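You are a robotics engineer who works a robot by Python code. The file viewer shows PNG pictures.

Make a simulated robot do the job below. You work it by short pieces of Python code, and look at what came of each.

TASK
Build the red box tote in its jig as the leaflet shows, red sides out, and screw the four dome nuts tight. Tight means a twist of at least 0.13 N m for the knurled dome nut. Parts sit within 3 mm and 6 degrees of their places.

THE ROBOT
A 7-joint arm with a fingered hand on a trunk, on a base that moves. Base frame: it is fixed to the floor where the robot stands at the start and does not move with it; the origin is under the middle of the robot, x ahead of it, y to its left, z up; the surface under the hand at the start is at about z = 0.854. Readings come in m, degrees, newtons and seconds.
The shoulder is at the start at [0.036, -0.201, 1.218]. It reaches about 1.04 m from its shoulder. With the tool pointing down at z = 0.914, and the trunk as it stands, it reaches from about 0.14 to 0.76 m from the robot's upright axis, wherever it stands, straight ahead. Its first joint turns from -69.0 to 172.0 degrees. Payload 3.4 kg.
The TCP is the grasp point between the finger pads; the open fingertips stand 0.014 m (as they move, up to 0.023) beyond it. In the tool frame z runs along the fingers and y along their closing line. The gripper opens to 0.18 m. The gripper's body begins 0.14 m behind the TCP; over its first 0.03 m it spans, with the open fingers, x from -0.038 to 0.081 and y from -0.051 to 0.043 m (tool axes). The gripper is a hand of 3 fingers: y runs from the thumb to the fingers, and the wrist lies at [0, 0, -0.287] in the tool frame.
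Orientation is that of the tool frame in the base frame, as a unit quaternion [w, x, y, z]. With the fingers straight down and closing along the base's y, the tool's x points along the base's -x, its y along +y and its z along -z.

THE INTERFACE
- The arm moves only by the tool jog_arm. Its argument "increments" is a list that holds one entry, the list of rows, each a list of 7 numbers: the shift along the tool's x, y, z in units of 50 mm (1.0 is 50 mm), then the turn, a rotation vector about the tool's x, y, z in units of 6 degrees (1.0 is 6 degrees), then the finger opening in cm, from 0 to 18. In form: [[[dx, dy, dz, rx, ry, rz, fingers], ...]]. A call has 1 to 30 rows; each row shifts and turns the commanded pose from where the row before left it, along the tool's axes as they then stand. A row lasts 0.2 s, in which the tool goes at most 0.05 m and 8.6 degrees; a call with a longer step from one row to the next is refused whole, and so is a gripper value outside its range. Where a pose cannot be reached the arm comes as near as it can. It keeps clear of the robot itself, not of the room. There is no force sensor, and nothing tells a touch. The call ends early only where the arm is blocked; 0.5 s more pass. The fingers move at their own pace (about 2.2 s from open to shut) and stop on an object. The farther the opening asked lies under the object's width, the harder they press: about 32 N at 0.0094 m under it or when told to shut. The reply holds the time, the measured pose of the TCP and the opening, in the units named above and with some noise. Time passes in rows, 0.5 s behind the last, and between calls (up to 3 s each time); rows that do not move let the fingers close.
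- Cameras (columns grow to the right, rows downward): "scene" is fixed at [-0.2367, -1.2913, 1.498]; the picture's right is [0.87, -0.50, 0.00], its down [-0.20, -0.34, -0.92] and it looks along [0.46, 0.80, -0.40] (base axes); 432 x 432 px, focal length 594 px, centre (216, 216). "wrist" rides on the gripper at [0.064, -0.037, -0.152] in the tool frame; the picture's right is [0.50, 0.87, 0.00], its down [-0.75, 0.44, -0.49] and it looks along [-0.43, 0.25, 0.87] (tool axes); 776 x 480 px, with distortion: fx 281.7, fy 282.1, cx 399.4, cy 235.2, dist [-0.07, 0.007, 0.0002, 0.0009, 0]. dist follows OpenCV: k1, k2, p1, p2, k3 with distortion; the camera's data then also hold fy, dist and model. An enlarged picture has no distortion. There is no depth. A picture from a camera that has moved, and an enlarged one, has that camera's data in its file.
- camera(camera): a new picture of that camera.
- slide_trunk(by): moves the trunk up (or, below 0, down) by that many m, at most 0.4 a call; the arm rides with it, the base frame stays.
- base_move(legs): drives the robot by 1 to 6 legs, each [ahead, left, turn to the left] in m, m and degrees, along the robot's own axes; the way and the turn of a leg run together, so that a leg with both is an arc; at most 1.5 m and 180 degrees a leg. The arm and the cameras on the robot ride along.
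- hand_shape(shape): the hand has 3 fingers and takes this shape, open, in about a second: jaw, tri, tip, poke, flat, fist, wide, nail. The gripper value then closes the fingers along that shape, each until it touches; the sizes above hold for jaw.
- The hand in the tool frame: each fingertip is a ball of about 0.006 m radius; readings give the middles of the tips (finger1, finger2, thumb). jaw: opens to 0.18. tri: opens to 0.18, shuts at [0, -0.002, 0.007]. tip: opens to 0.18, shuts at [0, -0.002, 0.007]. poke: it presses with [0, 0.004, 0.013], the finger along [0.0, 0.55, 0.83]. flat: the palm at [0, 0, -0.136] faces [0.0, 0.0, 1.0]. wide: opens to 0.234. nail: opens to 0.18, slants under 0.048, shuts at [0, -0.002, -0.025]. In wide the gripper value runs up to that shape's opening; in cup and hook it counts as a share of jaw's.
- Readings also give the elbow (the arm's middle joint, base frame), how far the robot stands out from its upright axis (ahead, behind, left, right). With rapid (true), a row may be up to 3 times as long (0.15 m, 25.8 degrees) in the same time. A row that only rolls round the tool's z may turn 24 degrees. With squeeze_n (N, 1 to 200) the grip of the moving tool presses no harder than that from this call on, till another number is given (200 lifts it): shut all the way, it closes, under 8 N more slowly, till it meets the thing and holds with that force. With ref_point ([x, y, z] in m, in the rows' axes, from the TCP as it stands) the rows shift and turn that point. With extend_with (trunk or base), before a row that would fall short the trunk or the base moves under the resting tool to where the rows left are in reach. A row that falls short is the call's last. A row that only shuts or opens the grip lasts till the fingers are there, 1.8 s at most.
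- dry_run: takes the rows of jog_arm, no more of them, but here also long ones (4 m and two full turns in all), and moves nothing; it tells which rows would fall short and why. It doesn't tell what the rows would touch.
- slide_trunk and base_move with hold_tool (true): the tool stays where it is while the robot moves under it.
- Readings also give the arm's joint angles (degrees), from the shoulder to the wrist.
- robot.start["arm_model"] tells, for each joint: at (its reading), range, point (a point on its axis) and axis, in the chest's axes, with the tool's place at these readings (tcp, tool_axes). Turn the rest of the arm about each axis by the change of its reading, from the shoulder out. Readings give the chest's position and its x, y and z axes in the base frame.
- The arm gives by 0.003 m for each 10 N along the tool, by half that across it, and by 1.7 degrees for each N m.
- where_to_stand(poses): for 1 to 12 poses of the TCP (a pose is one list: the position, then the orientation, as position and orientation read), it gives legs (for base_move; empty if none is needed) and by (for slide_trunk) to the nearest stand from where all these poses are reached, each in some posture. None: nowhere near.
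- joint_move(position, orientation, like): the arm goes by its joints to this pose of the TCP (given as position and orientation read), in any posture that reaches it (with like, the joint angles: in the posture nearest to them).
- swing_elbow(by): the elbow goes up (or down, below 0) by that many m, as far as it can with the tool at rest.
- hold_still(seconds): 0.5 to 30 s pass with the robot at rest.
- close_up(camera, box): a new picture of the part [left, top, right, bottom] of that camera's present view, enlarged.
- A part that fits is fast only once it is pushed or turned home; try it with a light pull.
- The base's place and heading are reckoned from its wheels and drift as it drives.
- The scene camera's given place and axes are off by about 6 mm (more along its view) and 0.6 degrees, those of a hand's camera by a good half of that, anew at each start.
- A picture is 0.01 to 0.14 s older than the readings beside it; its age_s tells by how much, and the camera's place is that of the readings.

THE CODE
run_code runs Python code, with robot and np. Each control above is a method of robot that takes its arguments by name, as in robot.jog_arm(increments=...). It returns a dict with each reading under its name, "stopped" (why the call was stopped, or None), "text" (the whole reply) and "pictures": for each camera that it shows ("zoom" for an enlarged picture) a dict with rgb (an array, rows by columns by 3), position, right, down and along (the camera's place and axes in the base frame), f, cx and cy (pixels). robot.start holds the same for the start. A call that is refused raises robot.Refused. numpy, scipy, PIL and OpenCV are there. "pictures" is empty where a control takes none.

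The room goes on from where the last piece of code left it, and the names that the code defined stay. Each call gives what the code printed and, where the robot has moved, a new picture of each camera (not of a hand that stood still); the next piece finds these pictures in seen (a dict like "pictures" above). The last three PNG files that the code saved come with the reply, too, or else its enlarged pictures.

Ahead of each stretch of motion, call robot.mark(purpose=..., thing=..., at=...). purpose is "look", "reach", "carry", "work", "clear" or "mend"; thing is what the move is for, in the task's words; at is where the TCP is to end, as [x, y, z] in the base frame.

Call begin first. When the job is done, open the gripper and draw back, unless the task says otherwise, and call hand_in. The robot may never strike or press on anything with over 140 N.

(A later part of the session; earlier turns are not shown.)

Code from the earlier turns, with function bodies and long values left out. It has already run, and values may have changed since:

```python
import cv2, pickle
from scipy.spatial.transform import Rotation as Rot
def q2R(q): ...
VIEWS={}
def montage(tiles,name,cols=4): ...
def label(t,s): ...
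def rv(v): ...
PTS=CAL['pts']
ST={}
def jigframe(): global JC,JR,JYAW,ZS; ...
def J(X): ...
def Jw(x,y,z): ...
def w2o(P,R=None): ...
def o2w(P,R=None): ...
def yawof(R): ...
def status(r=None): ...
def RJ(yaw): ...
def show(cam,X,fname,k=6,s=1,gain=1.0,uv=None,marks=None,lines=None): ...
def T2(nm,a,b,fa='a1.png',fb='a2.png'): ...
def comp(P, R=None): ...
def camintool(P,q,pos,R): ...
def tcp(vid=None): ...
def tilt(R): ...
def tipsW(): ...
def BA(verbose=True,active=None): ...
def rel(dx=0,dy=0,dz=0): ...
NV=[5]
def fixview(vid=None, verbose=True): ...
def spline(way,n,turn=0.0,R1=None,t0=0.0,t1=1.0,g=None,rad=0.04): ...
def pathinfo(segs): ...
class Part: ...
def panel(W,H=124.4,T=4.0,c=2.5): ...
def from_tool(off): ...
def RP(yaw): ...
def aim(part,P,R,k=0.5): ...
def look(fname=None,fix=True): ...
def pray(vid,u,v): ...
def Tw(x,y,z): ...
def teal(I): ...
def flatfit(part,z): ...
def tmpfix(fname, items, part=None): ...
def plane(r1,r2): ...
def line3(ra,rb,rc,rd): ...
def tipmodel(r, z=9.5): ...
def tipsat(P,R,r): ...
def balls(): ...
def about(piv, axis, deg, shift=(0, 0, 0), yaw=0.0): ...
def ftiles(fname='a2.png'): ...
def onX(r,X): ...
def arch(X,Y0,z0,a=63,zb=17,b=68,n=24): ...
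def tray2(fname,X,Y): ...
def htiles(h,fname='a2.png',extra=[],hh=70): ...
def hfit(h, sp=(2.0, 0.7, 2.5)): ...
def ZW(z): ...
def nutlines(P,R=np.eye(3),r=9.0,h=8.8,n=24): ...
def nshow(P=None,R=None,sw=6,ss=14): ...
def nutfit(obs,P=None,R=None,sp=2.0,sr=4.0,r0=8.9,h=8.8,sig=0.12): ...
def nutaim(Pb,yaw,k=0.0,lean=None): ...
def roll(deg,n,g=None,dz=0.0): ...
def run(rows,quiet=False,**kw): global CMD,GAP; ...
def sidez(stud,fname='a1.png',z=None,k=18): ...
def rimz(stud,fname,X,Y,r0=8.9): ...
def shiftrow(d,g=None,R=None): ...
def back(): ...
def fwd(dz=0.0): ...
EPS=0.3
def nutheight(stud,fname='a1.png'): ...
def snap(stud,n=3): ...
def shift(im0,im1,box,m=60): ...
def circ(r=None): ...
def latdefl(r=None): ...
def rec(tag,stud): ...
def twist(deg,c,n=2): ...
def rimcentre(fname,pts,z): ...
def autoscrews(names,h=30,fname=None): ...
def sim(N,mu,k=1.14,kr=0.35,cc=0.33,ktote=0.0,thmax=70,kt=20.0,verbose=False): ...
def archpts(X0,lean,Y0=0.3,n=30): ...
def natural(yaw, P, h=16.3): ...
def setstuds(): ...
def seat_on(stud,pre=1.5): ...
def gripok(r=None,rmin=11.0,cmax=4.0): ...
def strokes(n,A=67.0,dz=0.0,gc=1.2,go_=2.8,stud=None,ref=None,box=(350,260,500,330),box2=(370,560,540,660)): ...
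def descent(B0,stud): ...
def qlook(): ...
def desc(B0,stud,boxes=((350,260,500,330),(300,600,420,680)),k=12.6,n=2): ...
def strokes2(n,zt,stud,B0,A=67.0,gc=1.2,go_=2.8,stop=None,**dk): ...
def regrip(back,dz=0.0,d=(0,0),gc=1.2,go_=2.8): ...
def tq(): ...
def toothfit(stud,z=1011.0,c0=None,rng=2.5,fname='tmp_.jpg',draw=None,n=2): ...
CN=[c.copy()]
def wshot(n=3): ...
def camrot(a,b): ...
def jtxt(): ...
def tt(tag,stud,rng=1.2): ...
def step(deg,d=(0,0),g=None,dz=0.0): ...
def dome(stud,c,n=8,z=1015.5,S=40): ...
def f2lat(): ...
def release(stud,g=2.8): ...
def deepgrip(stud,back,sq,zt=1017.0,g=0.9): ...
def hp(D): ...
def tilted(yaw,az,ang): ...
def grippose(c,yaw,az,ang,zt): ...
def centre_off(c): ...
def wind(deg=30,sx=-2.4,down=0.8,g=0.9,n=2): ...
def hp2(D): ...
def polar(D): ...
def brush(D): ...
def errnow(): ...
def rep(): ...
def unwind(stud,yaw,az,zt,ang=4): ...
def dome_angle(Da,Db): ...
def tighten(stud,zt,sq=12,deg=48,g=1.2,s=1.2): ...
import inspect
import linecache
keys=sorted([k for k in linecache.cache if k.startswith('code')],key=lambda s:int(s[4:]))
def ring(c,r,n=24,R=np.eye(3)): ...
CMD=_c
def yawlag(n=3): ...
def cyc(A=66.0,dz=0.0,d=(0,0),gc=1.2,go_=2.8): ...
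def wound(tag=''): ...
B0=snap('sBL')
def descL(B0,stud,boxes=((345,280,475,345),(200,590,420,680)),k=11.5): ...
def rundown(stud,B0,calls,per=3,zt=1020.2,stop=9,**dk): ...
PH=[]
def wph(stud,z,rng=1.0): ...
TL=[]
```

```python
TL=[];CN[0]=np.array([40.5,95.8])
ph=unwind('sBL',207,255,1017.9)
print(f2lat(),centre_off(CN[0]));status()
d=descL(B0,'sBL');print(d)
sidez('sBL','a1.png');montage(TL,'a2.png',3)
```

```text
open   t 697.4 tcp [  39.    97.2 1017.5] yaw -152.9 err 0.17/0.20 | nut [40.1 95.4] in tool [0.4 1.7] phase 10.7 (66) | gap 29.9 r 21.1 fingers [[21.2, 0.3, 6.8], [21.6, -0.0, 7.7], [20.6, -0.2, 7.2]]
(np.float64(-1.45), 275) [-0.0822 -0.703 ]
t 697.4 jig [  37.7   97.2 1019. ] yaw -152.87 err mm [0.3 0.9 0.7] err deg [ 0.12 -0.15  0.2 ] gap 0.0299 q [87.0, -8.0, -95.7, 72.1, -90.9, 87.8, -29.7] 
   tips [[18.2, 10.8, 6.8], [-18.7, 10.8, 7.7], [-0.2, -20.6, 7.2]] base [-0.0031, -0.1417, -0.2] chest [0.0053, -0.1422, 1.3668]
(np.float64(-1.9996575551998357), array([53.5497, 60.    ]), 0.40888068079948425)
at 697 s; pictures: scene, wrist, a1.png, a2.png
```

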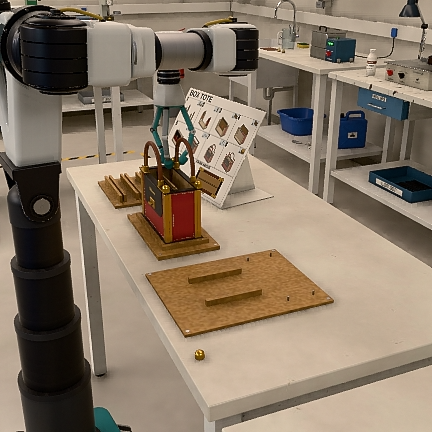

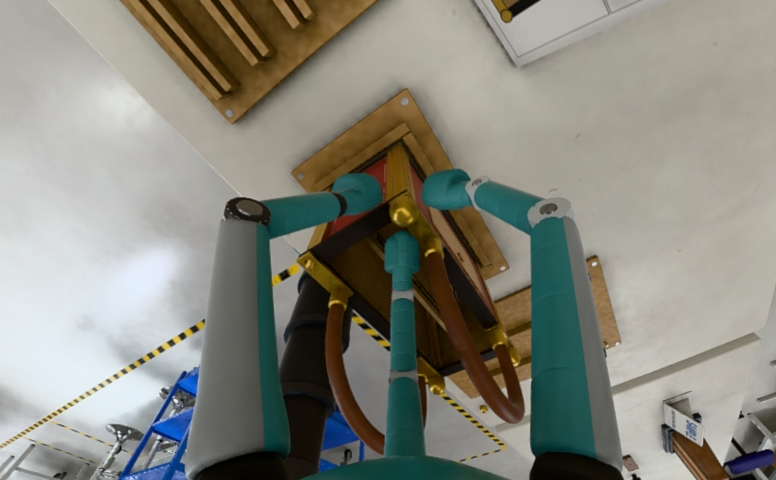

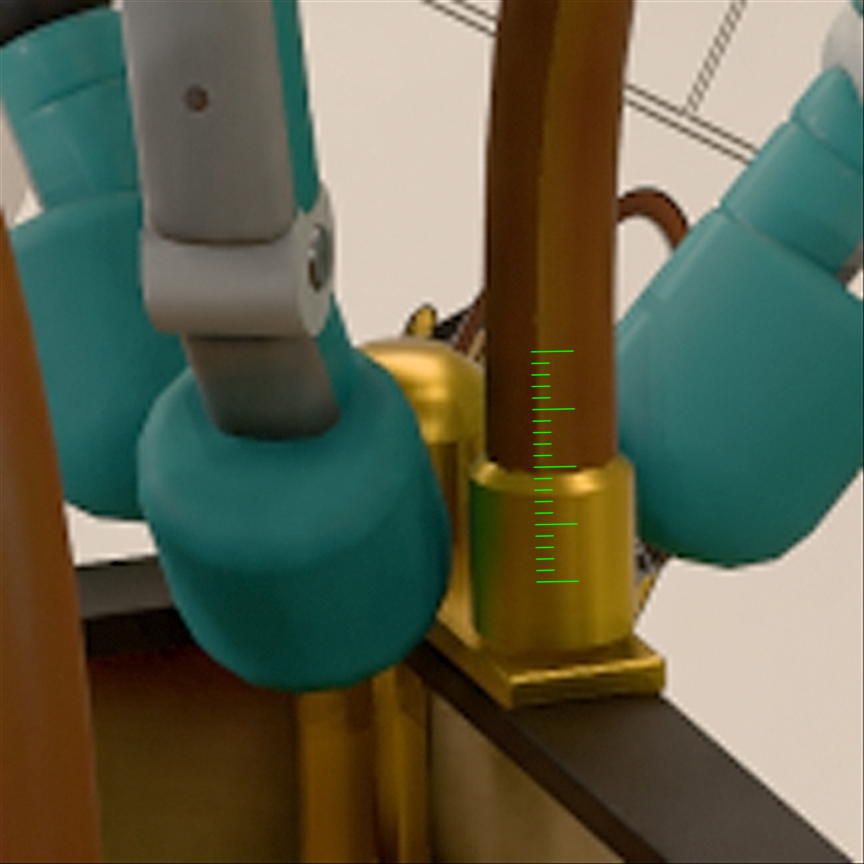

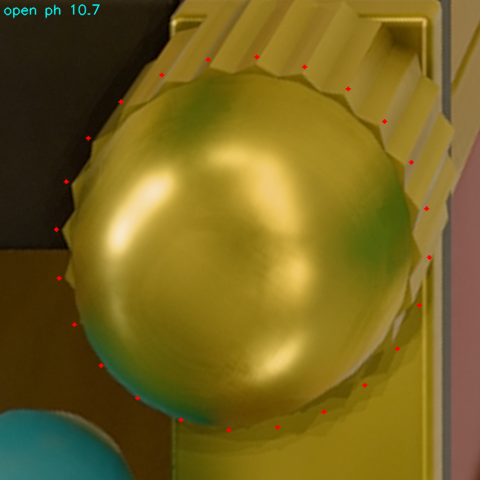

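```python
def tt2(tag,stud,rng=1.2):
    qlook();c,ph,s=toothfit(stud,c0=CN[0],draw=tag,rng=rng);CN[0]=c
    Pm,Rm=tcp();Pw,Rw=o2w(*CMD);r=ST['last'];cc,rad=circ();nt=((Jw(c[0],c[1],1011)-Pm)@Rm*1000)[:2]
    print('%-5s t %.1f tcp %s yaw %.1f lag %.2f | nut %s tool %s ph %.1f (%.0f) | r %.1f f2 %.2f %s'%(tag,r['clock'],J(Pm).round(1),(yawof(Rm)-JYAW)%360,(yawof(Rm)-yawof(Rw)+180)%360-180,c.round(1),nt.round(1),ph,s,rad,f2lat()[0]+1.45,latdefl()))
    return ph
def close_slow(stud,zt,g=1.2):
    d=centre_off(CN[0]);z=J(tcp()[0])[2]
    run(step(EPS,0.7*d,g=2.1,dz=np.clip(zt-z,-1.5,1)*0.8)+roll(EPS*4,4,g),quiet=True,squeeze_n=7.5);tt2('7.5',stud)
    if circ()[1]>14.2: ST['last']=robot.hold_still(seconds=0.5);tt2('wait',stud)
    return 12<circ()[1]<14.2 and np.linalg.norm(centre_off(CN[0]))<1.6
TL=[];c00=CN[0].copy()
if close_slow('sBL',1017.8):
    for i in range(5):
        rows=([[0,0,0.4/50,0,0,EPS/6,1.2]] if i==0 else [])+[[-0.24/50,0,0,0,0,9.6/6,1.2]]
        run(rows,quiet=True,squeeze_n=12);tt2('+%d'%(9.6*(i+1)),'sBL')
        if circ()[1]<11.3 or np.linalg.norm(CN[0]-c00)>3.2: print('ease off');run([[0,0,0,0,0,0,2.9]],quiet=True);break
montage(TL,'a2.png',3);sidez('sBL','a1.png')
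```

```text
7.5   t 698.9 tcp [  39.    96.4 1017.8] yaw 205.6 lag 0.13 | nut [40.2 95.4] tool [1.  1.1] ph 11.5 (40) | r 13.1 f2 1.46 [[14.7, -0.3, 6.6], [12.1, 1.3, 7.5], [12.1, -0.7, 6.2]]
+9    t 700.1 tcp [  39.    96.1 1017.7] yaw 195.7 lag 0.14 | nut [41.1 95.3] tool [2.1 0.9] ph 10.0 (38) | r 13.2 f2 -0.46 [[15.9, -1.3, 7.2], [11.0, -1.0, 5.9], [12.1, -0.7, 6.2]]
+19   t 701.0 tcp [  38.1   96.3 1017.7] yaw 186.4 lag 0.41 | nut [41.  95.5] tool [3.  0.7] ph 9.9 (35) | r 12.5 f2 -0.88 [[15.3, -2.7, 7.1], [9.3, -1.5, 5.7], [12.1, -0.7, 6.2]]
+28   t 701.8 tcp [  38.8   97.1 1017.7] yaw 176.5 lag 0.11 | nut [41.  95.5] tool [2.4 1. ] ph 9.6 (34) | r 12.6 f2 0.29 [[13.8, -3.7, 6.8], [11.2, -0.1, 6.5], [12.1, -0.7, 6.2]]
+38   t 702.5 tcp [  38.7   97.6 1017.7] yaw 167.1 lag 0.27 | nut [40.3 95.4] tool [2.1 1.4] ph 9.0 (35) | r 12.1 f2 -0.17 [[13.4, -4.6, 5.6], [10.5, -1.0, 6.1], [11.3, -0.7, 6.0]]
+48   t 703.4 tcp [  38.9   98.  1017.8] yaw 157.7 lag 0.50 | nut [39.8 95.5] tool [1.7 1.5] ph 7.8 (36) | r 11.9 f2 -0.49 [[12.8, -4.6, 6.1], [10.5, -1.0, 6.1], [11.3, -0.7, 6.0]]
at 703 s; pictures: scene, wrist, a2.png, a1.png
```

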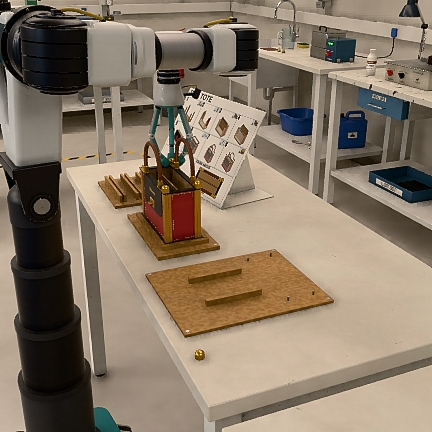

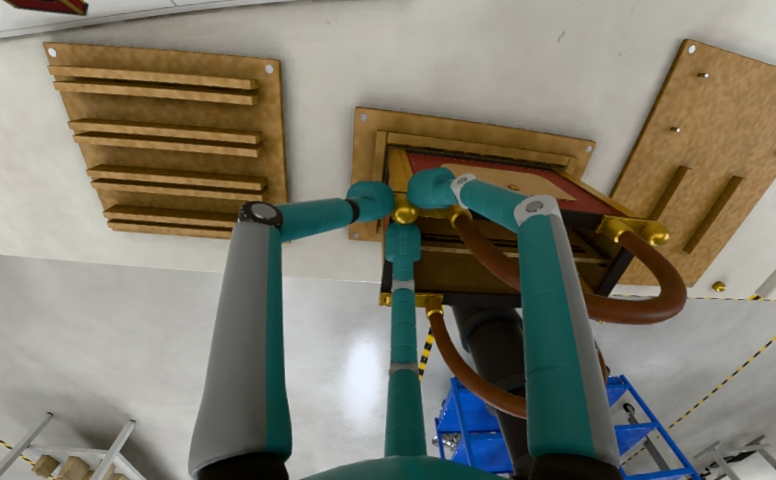

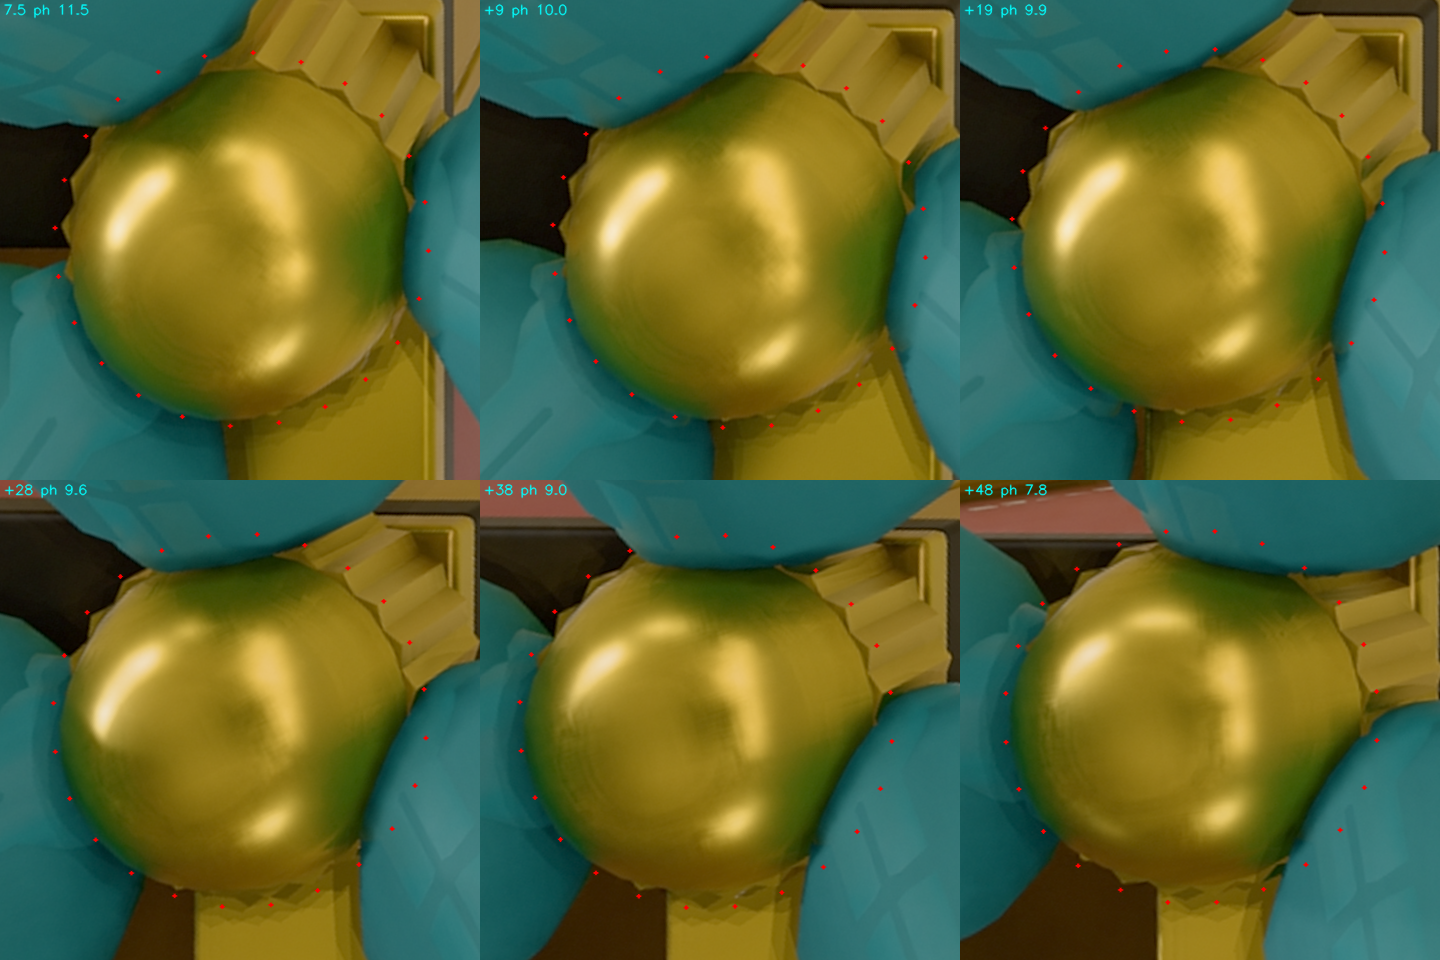

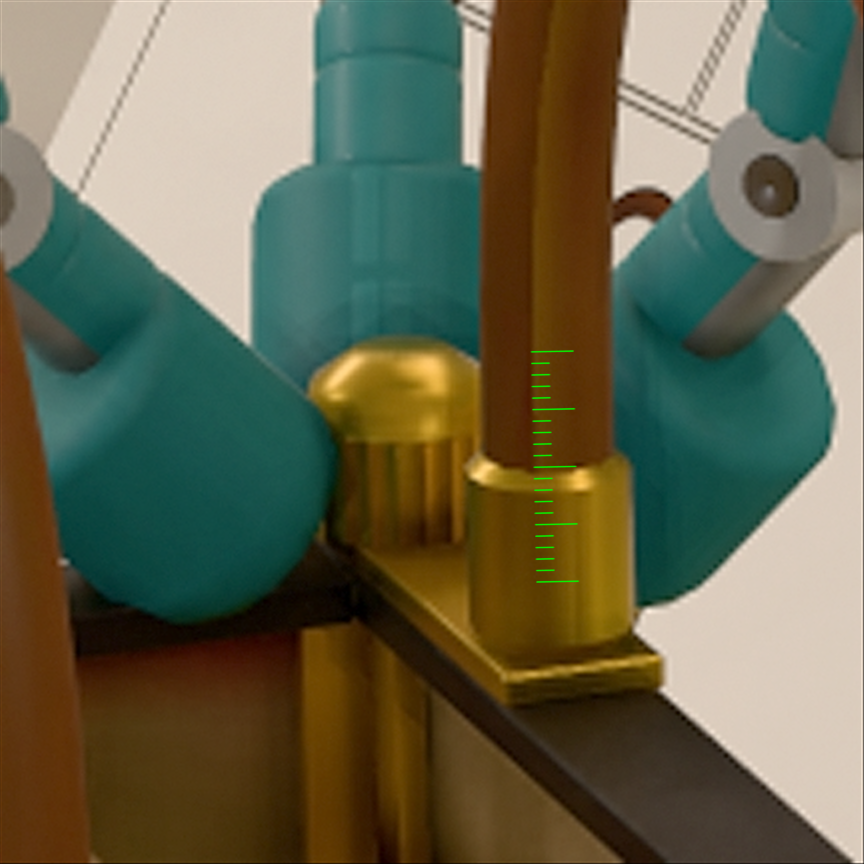

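```python
TL=[];tt2('now','sBL')
ph=unwind('sBL',207,255,1017.9)
O0=snap('sBL',4)
if close_slow('sBL',1017.8):
    run([[0,0,0.4/50,0,0,EPS/6,1.2]]+[[-0.6/50,0,0,0,0,24/6-1e-3,1.2]]*2,quiet=True,squeeze_n=12);tt2('+48','sBL',rng=1.6)
ph=unwind('sBL',207,255,1017.9)
O1=snap('sBL',4)
print(shift(O0,O1,(400,320,480,380)),shift(O0,O1,(470,440,660,700)))
montage(TL,'a2.png',3);sidez('sBL','a1.png')
```

```text
now   t 703.4 tcp [  38.9   98.  1017.8] yaw 157.7 lag 0.50 | nut [39.8 95.5] tool [1.8 1.5] ph 7.6 (36) | r 11.9 f2 -0.49 [[12.8, -4.6, 6.1], [10.5, -1.0, 6.1], [11.3, -0.7, 6.0]]
open   t 706.3 tcp [  40.    96.9 1017.3] yaw -153.0 err 0.06/0.09 | nut [40.7 95.4] in tool [0.3 1.3] phase 7.2 (64) | gap 29.9 r 20.7 fingers [[20.5, 0.3, 7.2], [20.3, -0.2, 7.4], [21.3, -0.3, 7.0]]
7.5   t 707.8 tcp [  39.8   96.6 1017.9] yaw 205.7 lag 0.27 | nut [40.7 95.4] tool [0.6 1.2] ph 7.5 (45) | r 13.4 f2 1.17 [[14.4, -0.3, 6.9], [12.9, 1.3, 6.2], [12.8, 0.4, 6.4]]
+48   t 709.1 tcp [  40.    97.6 1017.2] yaw 157.3 lag 0.04 | nut [41.4 95.2] tool [2.2 1.3] ph 7.3 (35) | r 12.4 f2 -3.30 [[13.9, -6.7, 6.0], [10.2, -4.1, 5.7], [11.0, -0.1, 5.9]]
open   t 712.0 tcp [  40.1   96.4 1017.8] yaw -152.9 err 0.17/0.22 | nut [41.4 94.9] in tool [0.8 1.6] phase 6.3 (65) | gap 28.7 r 20.7 fingers [[20.8, 0.5, 7.6], [21.3, -1.1, 6.8], [20.0, 0.2, 6.4]]
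(array([ 1.9477, -1.5218]), 0.9425538182258606) (array([6.6964, 0.5815]), 0.9655776023864746)
at 712 s; pictures: scene, wrist, a2.png, a1.png
```

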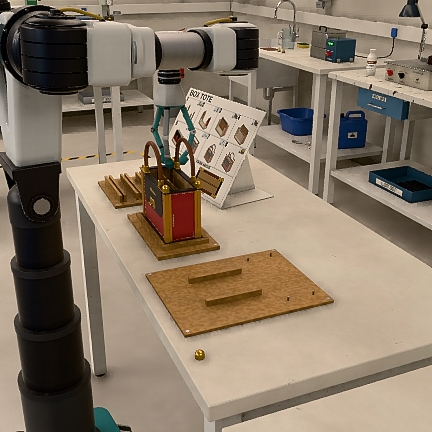

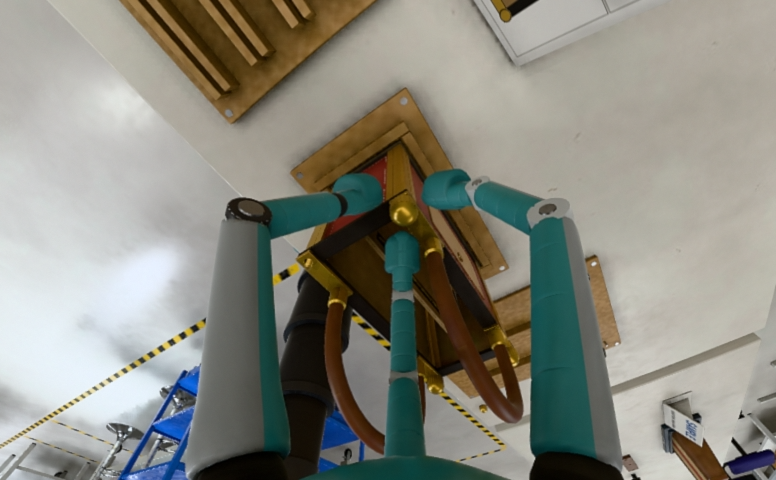

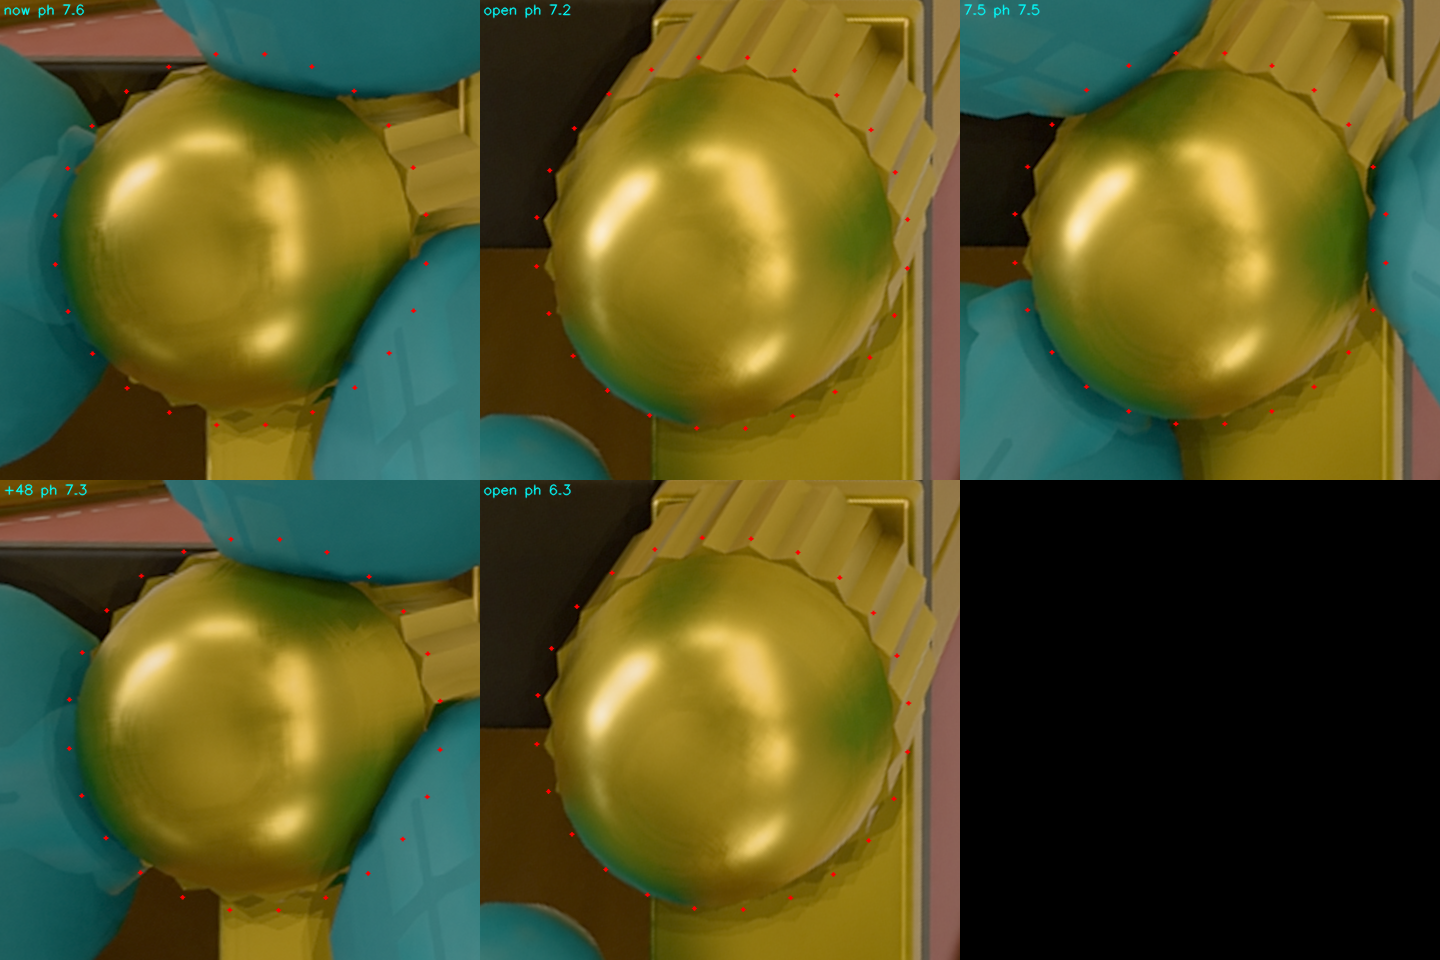

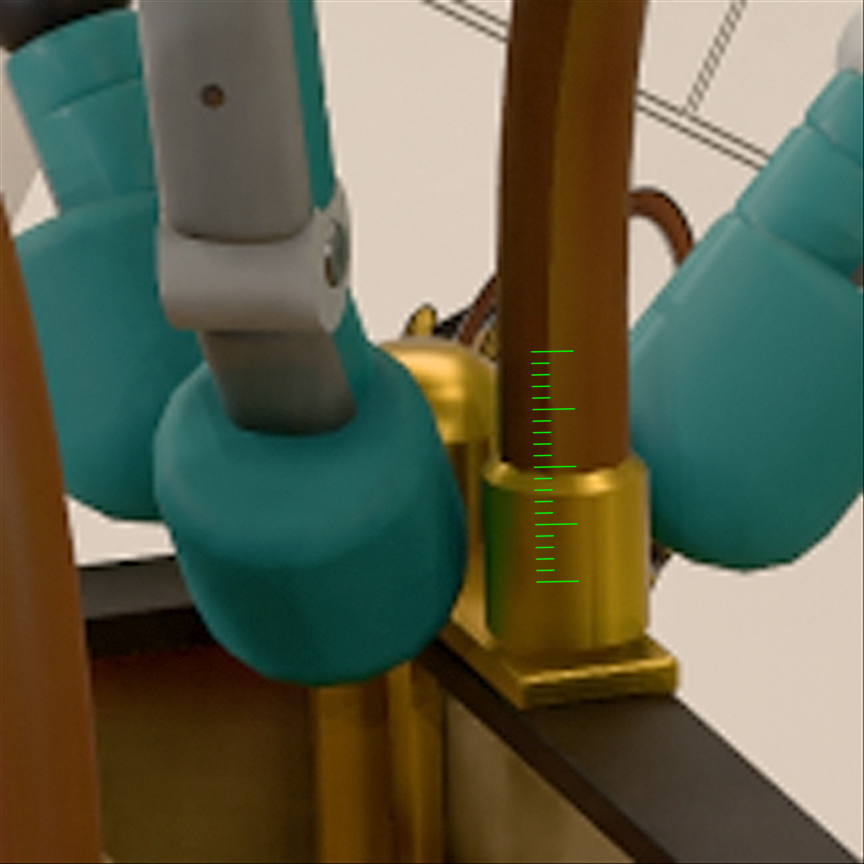

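```python
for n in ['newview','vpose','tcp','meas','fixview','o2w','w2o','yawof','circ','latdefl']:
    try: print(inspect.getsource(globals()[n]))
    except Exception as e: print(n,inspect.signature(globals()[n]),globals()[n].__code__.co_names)
am=robot.start['arm_model']
for k in am: print(k,np.array(am[k]).round(4).tolist() if k!='slides' else am[k])
print(ST['last'].keys());print(ST['last']['text']);print(NV)
```

```text
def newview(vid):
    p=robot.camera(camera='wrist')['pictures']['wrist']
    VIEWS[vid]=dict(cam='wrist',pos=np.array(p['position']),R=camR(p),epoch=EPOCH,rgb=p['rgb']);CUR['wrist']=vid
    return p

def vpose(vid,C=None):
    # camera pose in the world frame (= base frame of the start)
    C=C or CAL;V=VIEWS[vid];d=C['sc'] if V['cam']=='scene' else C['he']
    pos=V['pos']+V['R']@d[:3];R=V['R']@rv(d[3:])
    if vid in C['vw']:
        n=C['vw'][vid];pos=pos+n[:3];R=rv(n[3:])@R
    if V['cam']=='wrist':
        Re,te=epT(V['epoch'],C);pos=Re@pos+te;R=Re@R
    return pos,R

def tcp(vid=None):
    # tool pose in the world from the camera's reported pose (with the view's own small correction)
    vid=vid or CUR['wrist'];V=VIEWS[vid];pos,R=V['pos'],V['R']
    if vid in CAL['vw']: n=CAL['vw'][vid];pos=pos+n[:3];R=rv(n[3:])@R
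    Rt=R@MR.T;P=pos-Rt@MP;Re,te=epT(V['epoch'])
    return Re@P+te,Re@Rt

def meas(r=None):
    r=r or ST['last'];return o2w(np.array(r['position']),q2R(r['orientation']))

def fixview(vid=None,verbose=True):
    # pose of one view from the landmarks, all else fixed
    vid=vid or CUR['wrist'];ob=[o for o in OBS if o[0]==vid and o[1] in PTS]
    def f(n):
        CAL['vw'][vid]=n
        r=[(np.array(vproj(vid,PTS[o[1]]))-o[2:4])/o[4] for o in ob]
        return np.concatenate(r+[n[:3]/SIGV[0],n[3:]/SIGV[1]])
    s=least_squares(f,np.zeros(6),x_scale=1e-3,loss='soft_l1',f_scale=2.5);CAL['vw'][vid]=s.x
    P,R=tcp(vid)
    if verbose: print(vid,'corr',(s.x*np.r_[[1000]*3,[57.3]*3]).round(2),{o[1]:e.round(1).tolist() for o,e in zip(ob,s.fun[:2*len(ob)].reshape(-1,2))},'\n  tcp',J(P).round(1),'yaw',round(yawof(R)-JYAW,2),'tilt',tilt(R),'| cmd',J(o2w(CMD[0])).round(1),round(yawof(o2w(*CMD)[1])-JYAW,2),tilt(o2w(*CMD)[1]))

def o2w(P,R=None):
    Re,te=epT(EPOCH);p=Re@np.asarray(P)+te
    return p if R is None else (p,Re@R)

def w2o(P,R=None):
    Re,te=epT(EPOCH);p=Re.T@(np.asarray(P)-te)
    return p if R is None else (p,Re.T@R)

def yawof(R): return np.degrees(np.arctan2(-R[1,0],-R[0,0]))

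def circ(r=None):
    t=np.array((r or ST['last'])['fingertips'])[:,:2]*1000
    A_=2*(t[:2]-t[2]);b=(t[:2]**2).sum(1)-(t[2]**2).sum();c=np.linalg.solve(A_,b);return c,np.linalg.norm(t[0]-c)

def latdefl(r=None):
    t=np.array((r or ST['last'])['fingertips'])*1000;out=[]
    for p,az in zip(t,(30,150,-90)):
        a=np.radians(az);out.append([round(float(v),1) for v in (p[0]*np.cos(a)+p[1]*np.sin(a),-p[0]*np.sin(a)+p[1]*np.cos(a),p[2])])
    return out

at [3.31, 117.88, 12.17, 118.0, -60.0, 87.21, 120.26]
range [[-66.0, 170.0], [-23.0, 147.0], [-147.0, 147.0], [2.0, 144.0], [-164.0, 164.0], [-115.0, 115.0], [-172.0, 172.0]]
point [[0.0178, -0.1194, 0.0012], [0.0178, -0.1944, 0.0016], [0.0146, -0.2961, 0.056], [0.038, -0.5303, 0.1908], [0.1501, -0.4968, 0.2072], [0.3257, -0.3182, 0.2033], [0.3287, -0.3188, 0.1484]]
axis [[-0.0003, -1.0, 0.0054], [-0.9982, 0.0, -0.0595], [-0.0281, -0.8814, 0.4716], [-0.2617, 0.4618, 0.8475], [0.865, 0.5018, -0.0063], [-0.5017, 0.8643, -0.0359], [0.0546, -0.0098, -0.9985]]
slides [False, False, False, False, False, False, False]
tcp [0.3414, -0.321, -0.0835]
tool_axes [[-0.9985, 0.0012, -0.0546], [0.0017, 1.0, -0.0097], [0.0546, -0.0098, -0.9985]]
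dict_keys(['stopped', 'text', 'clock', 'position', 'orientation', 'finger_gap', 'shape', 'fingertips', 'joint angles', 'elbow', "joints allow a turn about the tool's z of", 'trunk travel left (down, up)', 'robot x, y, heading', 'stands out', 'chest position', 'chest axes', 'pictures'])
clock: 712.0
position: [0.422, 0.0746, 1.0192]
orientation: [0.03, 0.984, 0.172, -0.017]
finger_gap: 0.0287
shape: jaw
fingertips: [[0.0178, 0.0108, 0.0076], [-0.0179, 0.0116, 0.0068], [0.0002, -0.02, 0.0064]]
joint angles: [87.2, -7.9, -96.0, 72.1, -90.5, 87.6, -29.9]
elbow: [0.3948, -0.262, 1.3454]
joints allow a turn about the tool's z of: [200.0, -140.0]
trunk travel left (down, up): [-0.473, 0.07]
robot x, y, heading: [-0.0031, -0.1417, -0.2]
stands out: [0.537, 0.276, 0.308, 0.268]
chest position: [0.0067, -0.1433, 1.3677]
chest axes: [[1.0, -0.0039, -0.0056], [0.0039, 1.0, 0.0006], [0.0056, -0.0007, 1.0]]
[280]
at 712 s; pictures: none, as the robot has not moved
```

```python
AM=robot.start['arm_model']
def fkj(q,r=None):
    r=r or ST['last'];Cp=np.array(r['chest position']);CR=np.array(r['chest axes']).T
    R=np.eye(3);t=np.zeros(3);ax=[];pt=[]
    for i in range(7):
        a=R@np.array(AM['axis'][i]);p=R@np.array(AM['point'][i])+t;ax.append(CR@a);pt.append(CR@p+Cp)
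        Ri=rv(a/np.linalg.norm(a)*np.radians(q[i]-AM['at'][i]));R=Ri@R;t=Ri@(t-p)+p
    P=CR@(R@np.array(AM['tcp'])+t)+Cp;Rt=CR@R@np.array(AM['tool_axes']).T
    Jm=np.array([np.r_[np.cross(a,P-p),a] for a,p in zip(ax,pt)]).T
    return P,Rt,Jm
P,Rt,Jm=fkj(ST['last']['joint angles']);print(P,ST['last']['position'],np.degrees(Rot.from_matrix(Rt@q2R(ST['last']['orientation']).T).as_rotvec()))
Pq,Rq,Jq=fkj([86.5,-4.6,-94.4,77.1,-93.0,84.9,32.1]);print(Jq.round(3));print('null',np.linalg.svd(Jq)[2][-1].round(3));Ji=np.linalg.pinv(Jq)
print('row7 deg per mm',(Ji[6,:3]*0.0573).round(3),'per deg',Ji[6,3:].round(3))
ref=None
for i in range(247,281):
    v='w%d'%i;Pm,Rm=tcp(v);y=(yawof(Rm)-JYAW)%360
    s=''
    if abs(y-147.2)<0.6:
        Po,Ro=w2o(Pm,Rm);Pc,Rc=w2o(Jw(41,96,1020),RJ(147.0));e=np.r_[Po-Pc,Rot.from_matrix(Ro@Rc.T).as_rotvec()]
        s='e_q %s'%np.degrees(Ji@e).round(2)
    print(v,J(Pm).round(2),'%.2f'%y,tilt(Rm),s)
```

```text
[0.4214 0.0787 1.0189] [0.422, 0.0746, 1.0192] [-0.2107 -0.0305  0.006 ]
[[ 0.346  0.416  0.001 -0.379 -0.283 -0.041 -0.   ]
 [ 0.    -0.421  0.32   0.037  0.047 -0.284  0.   ]
 [ 0.397 -0.025  0.383  0.019  0.065  0.    -0.   ]
 [-0.004 -0.065  0.995  0.059  0.144 -0.99   0.006]
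 [-1.    -0.004  0.076  0.081  0.986  0.144 -0.001]
 [ 0.005 -0.998 -0.065  0.995 -0.089 -0.006 -1.   ]]
null [-0.432  0.037  0.542  0.006 -0.548  0.465 -0.023]
row7 deg per mm [-0.163 -0.026  0.008] per deg [ 0.112 -0.921 -0.998]
w247 [  40.97   95.51 1021.96] 211.11 [0.25 0.23] 
w248 [  40.5    95.98 1021.83] 147.20 [0.13 0.33] e_q [ 0.13  0.26  0.14  0.55 -0.08 -0.17  0.09]
w249 [  40.5    95.98 1021.83] 147.20 [0.13 0.34] e_q [ 0.13  0.26  0.14  0.56 -0.08 -0.17  0.09]
w250 [  40.51   95.98 1021.82] 147.20 [0.13 0.33] e_q [ 0.13  0.26  0.14  0.55 -0.08 -0.17  0.09]
w251 [  40.5    95.98 1021.82] 147.20 [0.13 0.33] e_q [ 0.13  0.26  0.14  0.55 -0.08 -0.17  0.09]
w252 [  41.4    95.48 1020.69] 211.09 [0.07 0.17] 
w253 [  41.28   96.65 1020.49] 147.26 [0.02 0.36] e_q [-0.02  0.19  0.11  0.21 -0.07 -0.26 -0.23]
w254 [  41.08   96.59 1019.85] 147.28 [-0.11  0.02] e_q [-0.05 -0.07  0.02 -0.2   0.07 -0.01 -0.42]
w255 [  40.89   96.1  1020.08] 147.25 [-0.09  0.09] e_q [-0.04  0.06  0.05  0.02  0.05 -0.05 -0.3 ]
w256 [  41.02   95.68 1020.66] 147.13 [0.14 0.13] e_q [ 0.08  0.14  0.03  0.31 -0.1  -0.09  0.05]
w257 [  40.81   96.16 1020.52] 147.26 [0.11 0.39] e_q [ 0.01  0.27  0.09  0.48 -0.15 -0.3  -0.04]
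w258 [  40.69   95.8  1020.48] 147.20 [0.04 0.17] e_q [ 0.02  0.16  0.05  0.29 -0.05 -0.11 -0.06]
w259 [  41.41   95.63 1020.33] 147.32 [-0.13 -0.02] e_q [-0.01  0.06  0.05 -0.09  0.12  0.05 -0.48]
w260 [  41.22   95.95 1019.87] 147.15 [0.16 0.29] e_q [-0.01  0.22  0.01  0.38 -0.19 -0.27  0.03]
w261 [  40.74   96.46 1020.16] 147.33 [-0.02  0.35] e_q [-0.05  0.2   0.09  0.29 -0.07 -0.27 -0.24]
w262 [  41.43   95.82 1019.98] 147.22 [0.19 0.17] e_q [ 0.04  0.15 -0.02  0.28 -0.18 -0.18 -0.07]
w263 [  40.96   95.84 1019.99] 147.22 [0.17 0.29] e_q [ 0.01  0.23  0.01  0.45 -0.2  -0.27  0.02]
w264 [  41.57   95.39 1020.12] 147.35 [0.22 0.24] e_q [ 0.05  0.27  0.    0.44 -0.2  -0.23 -0.16]
w265 [  41.49   95.22 1019.95] 147.03 [0.21 0.32] e_q [ 0.02  0.35  0.01  0.55 -0.24 -0.3   0.19]
w266 [  40.59   95.05 1020.09] 146.98 [0.15 0.31] e_q [ 0.01  0.37  0.03  0.67 -0.2  -0.28  0.33]
w267 [  39.05   97.18 1017.51] 207.10 [-0.77 -3.69] 
w268 [  38.99   96.43 1017.75] 205.56 [-1.06 -3.6 ] 
w269 [  38.95   96.09 1017.74] 195.68 [-1.05 -3.67] 
w270 [  38.05   96.3  1017.73] 186.37 [-0.9  -3.74] 
w271 [  38.78   97.06 1017.73] 176.48 [-1.07 -3.66] 
w272 [  38.68   97.63 1017.7 ] 167.06 [-0.88 -3.78] 
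w273 [  38.89   97.99 1017.82] 157.72 [-0.99 -3.7 ] 
w274 [  38.89   97.99 1017.82] 157.72 [-0.99 -3.7 ] 
w275 [  38.12   96.9  1017.84] 157.41 [-1.09 -3.75] 
w276 [  39.98   96.85 1017.32] 206.99 [-0.9  -3.63] 
w277 [  39.77   96.62 1017.91] 205.71 [-1.12 -3.51] 
w278 [  39.99   97.65 1017.24] 157.27 [-0.91 -3.62] 
w279 [  38.78   95.9  1017.37] 157.35 [-1.03 -3.72] 
w280 [  40.11   96.39 1017.8 ] 207.11 [-0.91 -3.68]
at 712 s; pictures: none, as the robot has not moved
```

```python
def close_at(stud,zt,sq,g=1.2,n=4):
    d=centre_off(CN[0]);z=J(tcp()[0])[2]
    run(step(EPS,0.7*d,g=2.1,dz=np.clip(zt-z,-1.5,1)*0.8)+roll(EPS*n,n,g),quiet=True,squeeze_n=sq);tt2('shut',stud)
    for i in range(2):
        if circ()[1]>14.5: ST['last']=robot.hold_still(seconds=0.5);tt2('wait',stud)
    return 12<circ()[1]<14.6 and np.linalg.norm(centre_off(CN[0]))<1.8
def twistrows(deg,s,n=3,g=1.2,dz=0.0,sy=0.0):
    # roll with a shift that ends as s mm along the final tool's -x (and sy along its y)
    rows=[]
    for i in range(n):
        a=np.radians(deg*(n-i)/n);v=rv([0,0,a])@np.array([-s,sy,0])/n
        rows.append([v[0]/50,v[1]/50,dz/n/50,0,0,deg/n/6,g])
    return rows
TL=[]
if close_at('sBL',1018.0,5.5):
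    run(twistrows(60,2.5),quiet=True,rapid=True);tt2('+60','sBL',rng=2.0)
    for i in range(2):
        if circ()[1]<11.3: break
        ST['last']=robot.hold_still(seconds=0.5);tt2('hold','sBL')
ph=unwind('sBL',207,255,1018.0)
montage(TL,'a2.png',3)
```

```text
shut  t 713.5 tcp [  40.8   96.1 1018.2] yaw 205.4 lag 0.02 | nut [41.3 95. ] tool [0.3 0.9] ph 6.7 (41) | r 13.3 f2 1.49 [[13.6, -0.4, 6.8], [12.5, 2.2, 6.8], [13.7, 0.2, 6.2]]
+60   t 714.8 tcp [  40.2   96.8 1018.1] yaw 145.5 lag -0.08 | nut [39.1 95.4] tool [-0.3  1.4] ph 0.9 (28) | r 13.0 f2 -1.59 [[11.3, -4.9, 6.5], [14.2, -2.4, 6.9], [11.9, -0.3, 5.9]]
hold  t 715.3 tcp [  40.4   97.3 1018.3] yaw 145.3 lag -0.25 | nut [37.9 95.2] tool [-1.1  2.8] ph 10.4 (32) | r 13.5 f2 3.37 [[11.7, -5.1, 6.2], [13.6, 4.8, 7.5], [11.8, -0.1, 5.7]]
hold  t 715.8 tcp [  40.3   97.6 1018.2] yaw 145.3 lag -0.27 | nut [37.3 95.2] tool [-1.3  3.2] ph 6.4 (42) | r 13.2 f2 2.91 [[12.6, -5.1, 6.3], [12.8, 3.5, 7.2], [11.8, -0.1, 5.7]]
open   t 718.7 tcp [  36.5   96.4 1017.4] yaw -152.8 err 0.22/0.22 | nut [40.1 94.9] in tool [2.8 2.7] phase 6.8 (66) | gap 27.7 r 20.8 fingers [[21.3, 1.1, 8.3], [20.3, 0.4, 8.5], [20.6, -0.0, 7.0]]
at 719 s; pictures: scene, wrist, a2.png
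```

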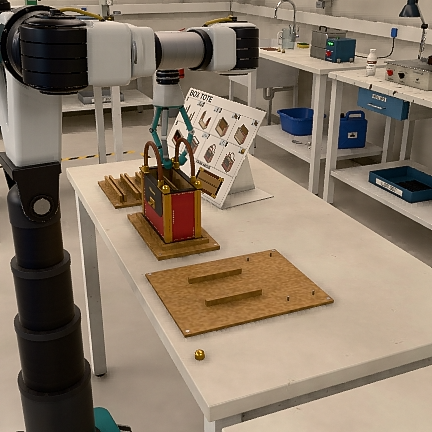

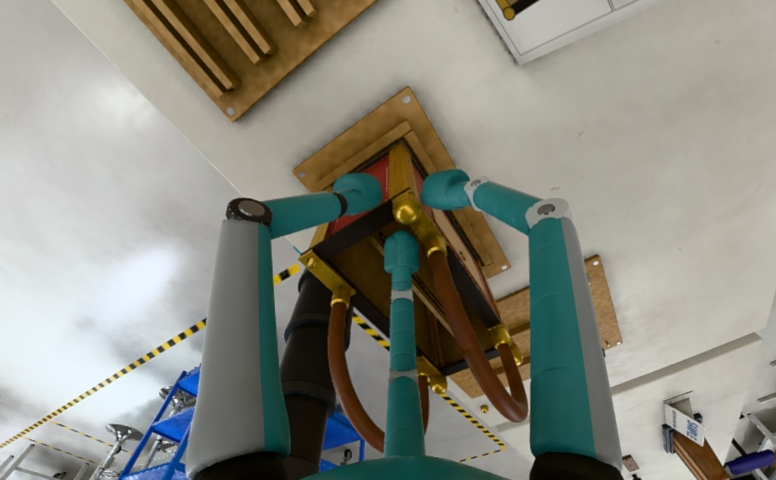

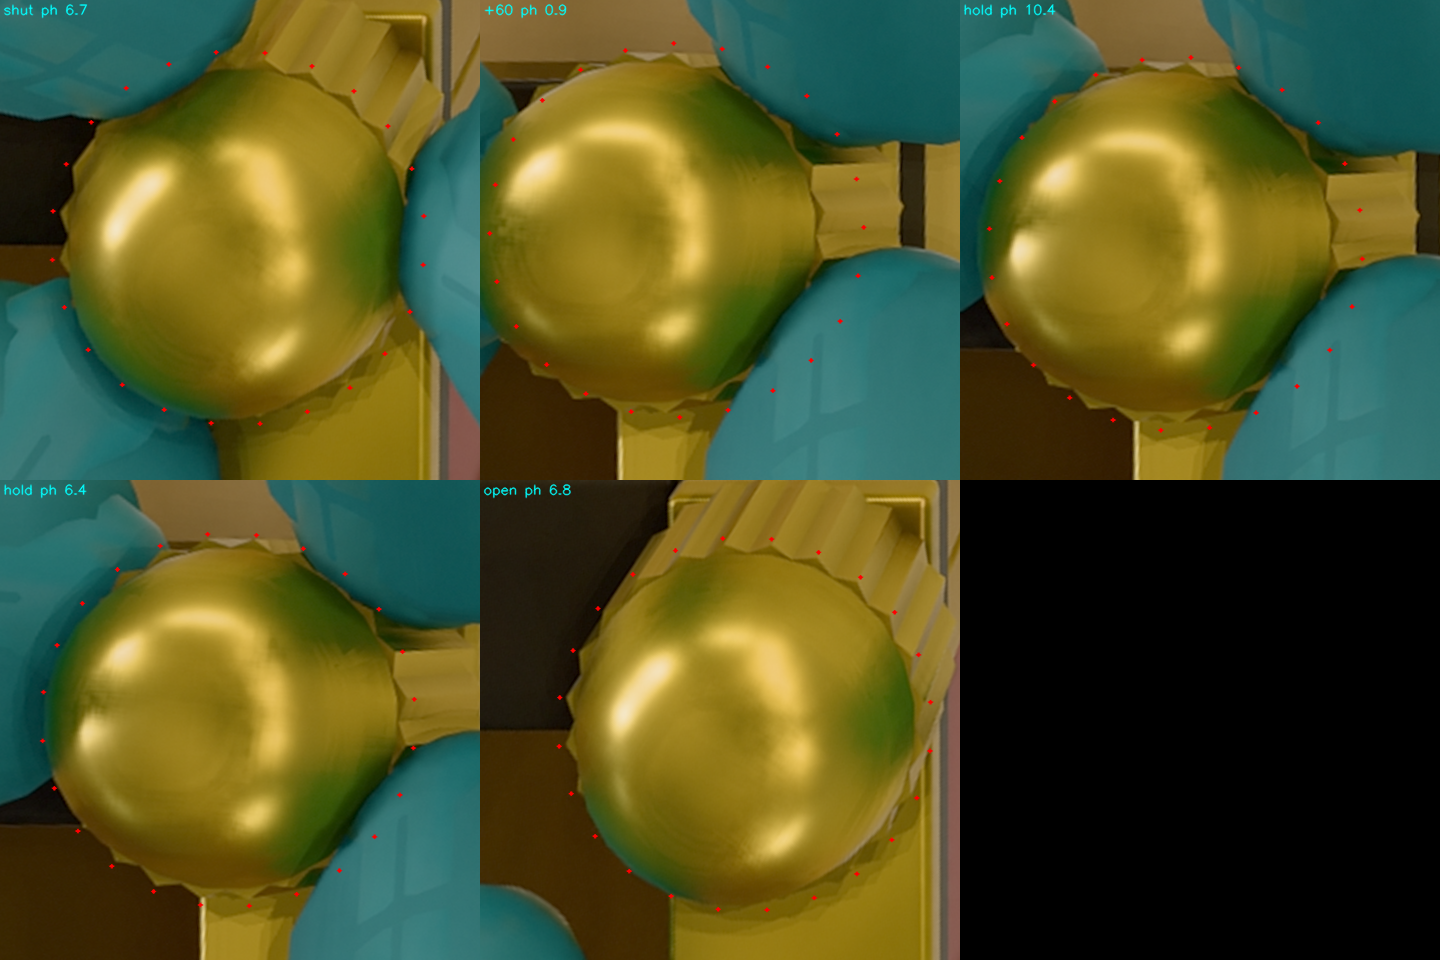

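```python
print(NV)
T=[]
for i in list(range(273,274))+[278]+list(range(281,285)):
    im=VIEWS['w%d'%i]['rgb'][150:300,310:500];im=cv2.resize(im,None,fx=2.6,fy=2.6,interpolation=cv2.INTER_CUBIC);im=(255*(im/255.)**(1/1.3)).astype(np.uint8)
    T.append(label(np.ascontiguousarray(im),'w%d'%i))
montage(T,'a1.png',3)
show('scene',Jw(0,0,930),'a2.png',k=3.2,s=2.2,gain=1.3)
import re
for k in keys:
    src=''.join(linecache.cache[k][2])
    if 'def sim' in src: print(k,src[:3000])
```

```text
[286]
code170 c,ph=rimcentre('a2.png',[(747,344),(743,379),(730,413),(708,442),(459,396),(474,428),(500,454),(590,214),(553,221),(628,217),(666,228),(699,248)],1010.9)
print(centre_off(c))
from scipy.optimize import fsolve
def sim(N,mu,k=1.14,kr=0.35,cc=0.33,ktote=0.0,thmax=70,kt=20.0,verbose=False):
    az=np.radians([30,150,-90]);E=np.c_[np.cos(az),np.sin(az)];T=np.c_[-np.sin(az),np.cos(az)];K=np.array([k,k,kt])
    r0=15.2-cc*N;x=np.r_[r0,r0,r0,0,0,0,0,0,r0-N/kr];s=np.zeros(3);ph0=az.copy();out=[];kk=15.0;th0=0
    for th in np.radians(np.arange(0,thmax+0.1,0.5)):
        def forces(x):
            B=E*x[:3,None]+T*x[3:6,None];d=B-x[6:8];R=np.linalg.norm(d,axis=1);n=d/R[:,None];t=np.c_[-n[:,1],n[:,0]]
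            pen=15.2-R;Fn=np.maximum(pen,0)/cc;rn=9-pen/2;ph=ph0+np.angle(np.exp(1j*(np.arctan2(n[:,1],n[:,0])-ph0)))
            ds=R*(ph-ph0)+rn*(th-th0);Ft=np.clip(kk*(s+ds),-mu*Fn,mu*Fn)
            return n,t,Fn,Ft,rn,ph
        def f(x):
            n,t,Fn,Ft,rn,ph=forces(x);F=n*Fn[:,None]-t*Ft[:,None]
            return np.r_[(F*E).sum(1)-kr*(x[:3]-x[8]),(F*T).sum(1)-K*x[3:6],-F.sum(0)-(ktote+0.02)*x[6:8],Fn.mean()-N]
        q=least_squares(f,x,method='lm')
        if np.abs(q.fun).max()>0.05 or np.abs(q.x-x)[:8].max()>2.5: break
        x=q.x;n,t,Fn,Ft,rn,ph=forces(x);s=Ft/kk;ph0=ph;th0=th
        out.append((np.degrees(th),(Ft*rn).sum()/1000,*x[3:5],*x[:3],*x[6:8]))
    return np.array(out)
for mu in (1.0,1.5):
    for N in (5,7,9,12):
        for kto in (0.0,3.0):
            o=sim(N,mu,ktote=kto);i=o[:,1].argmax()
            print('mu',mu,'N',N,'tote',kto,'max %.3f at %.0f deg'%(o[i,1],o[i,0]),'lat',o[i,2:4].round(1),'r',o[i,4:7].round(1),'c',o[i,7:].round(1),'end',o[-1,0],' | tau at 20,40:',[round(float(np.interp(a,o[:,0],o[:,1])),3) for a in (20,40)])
at 719 s; pictures: a1.png, a2.png
```

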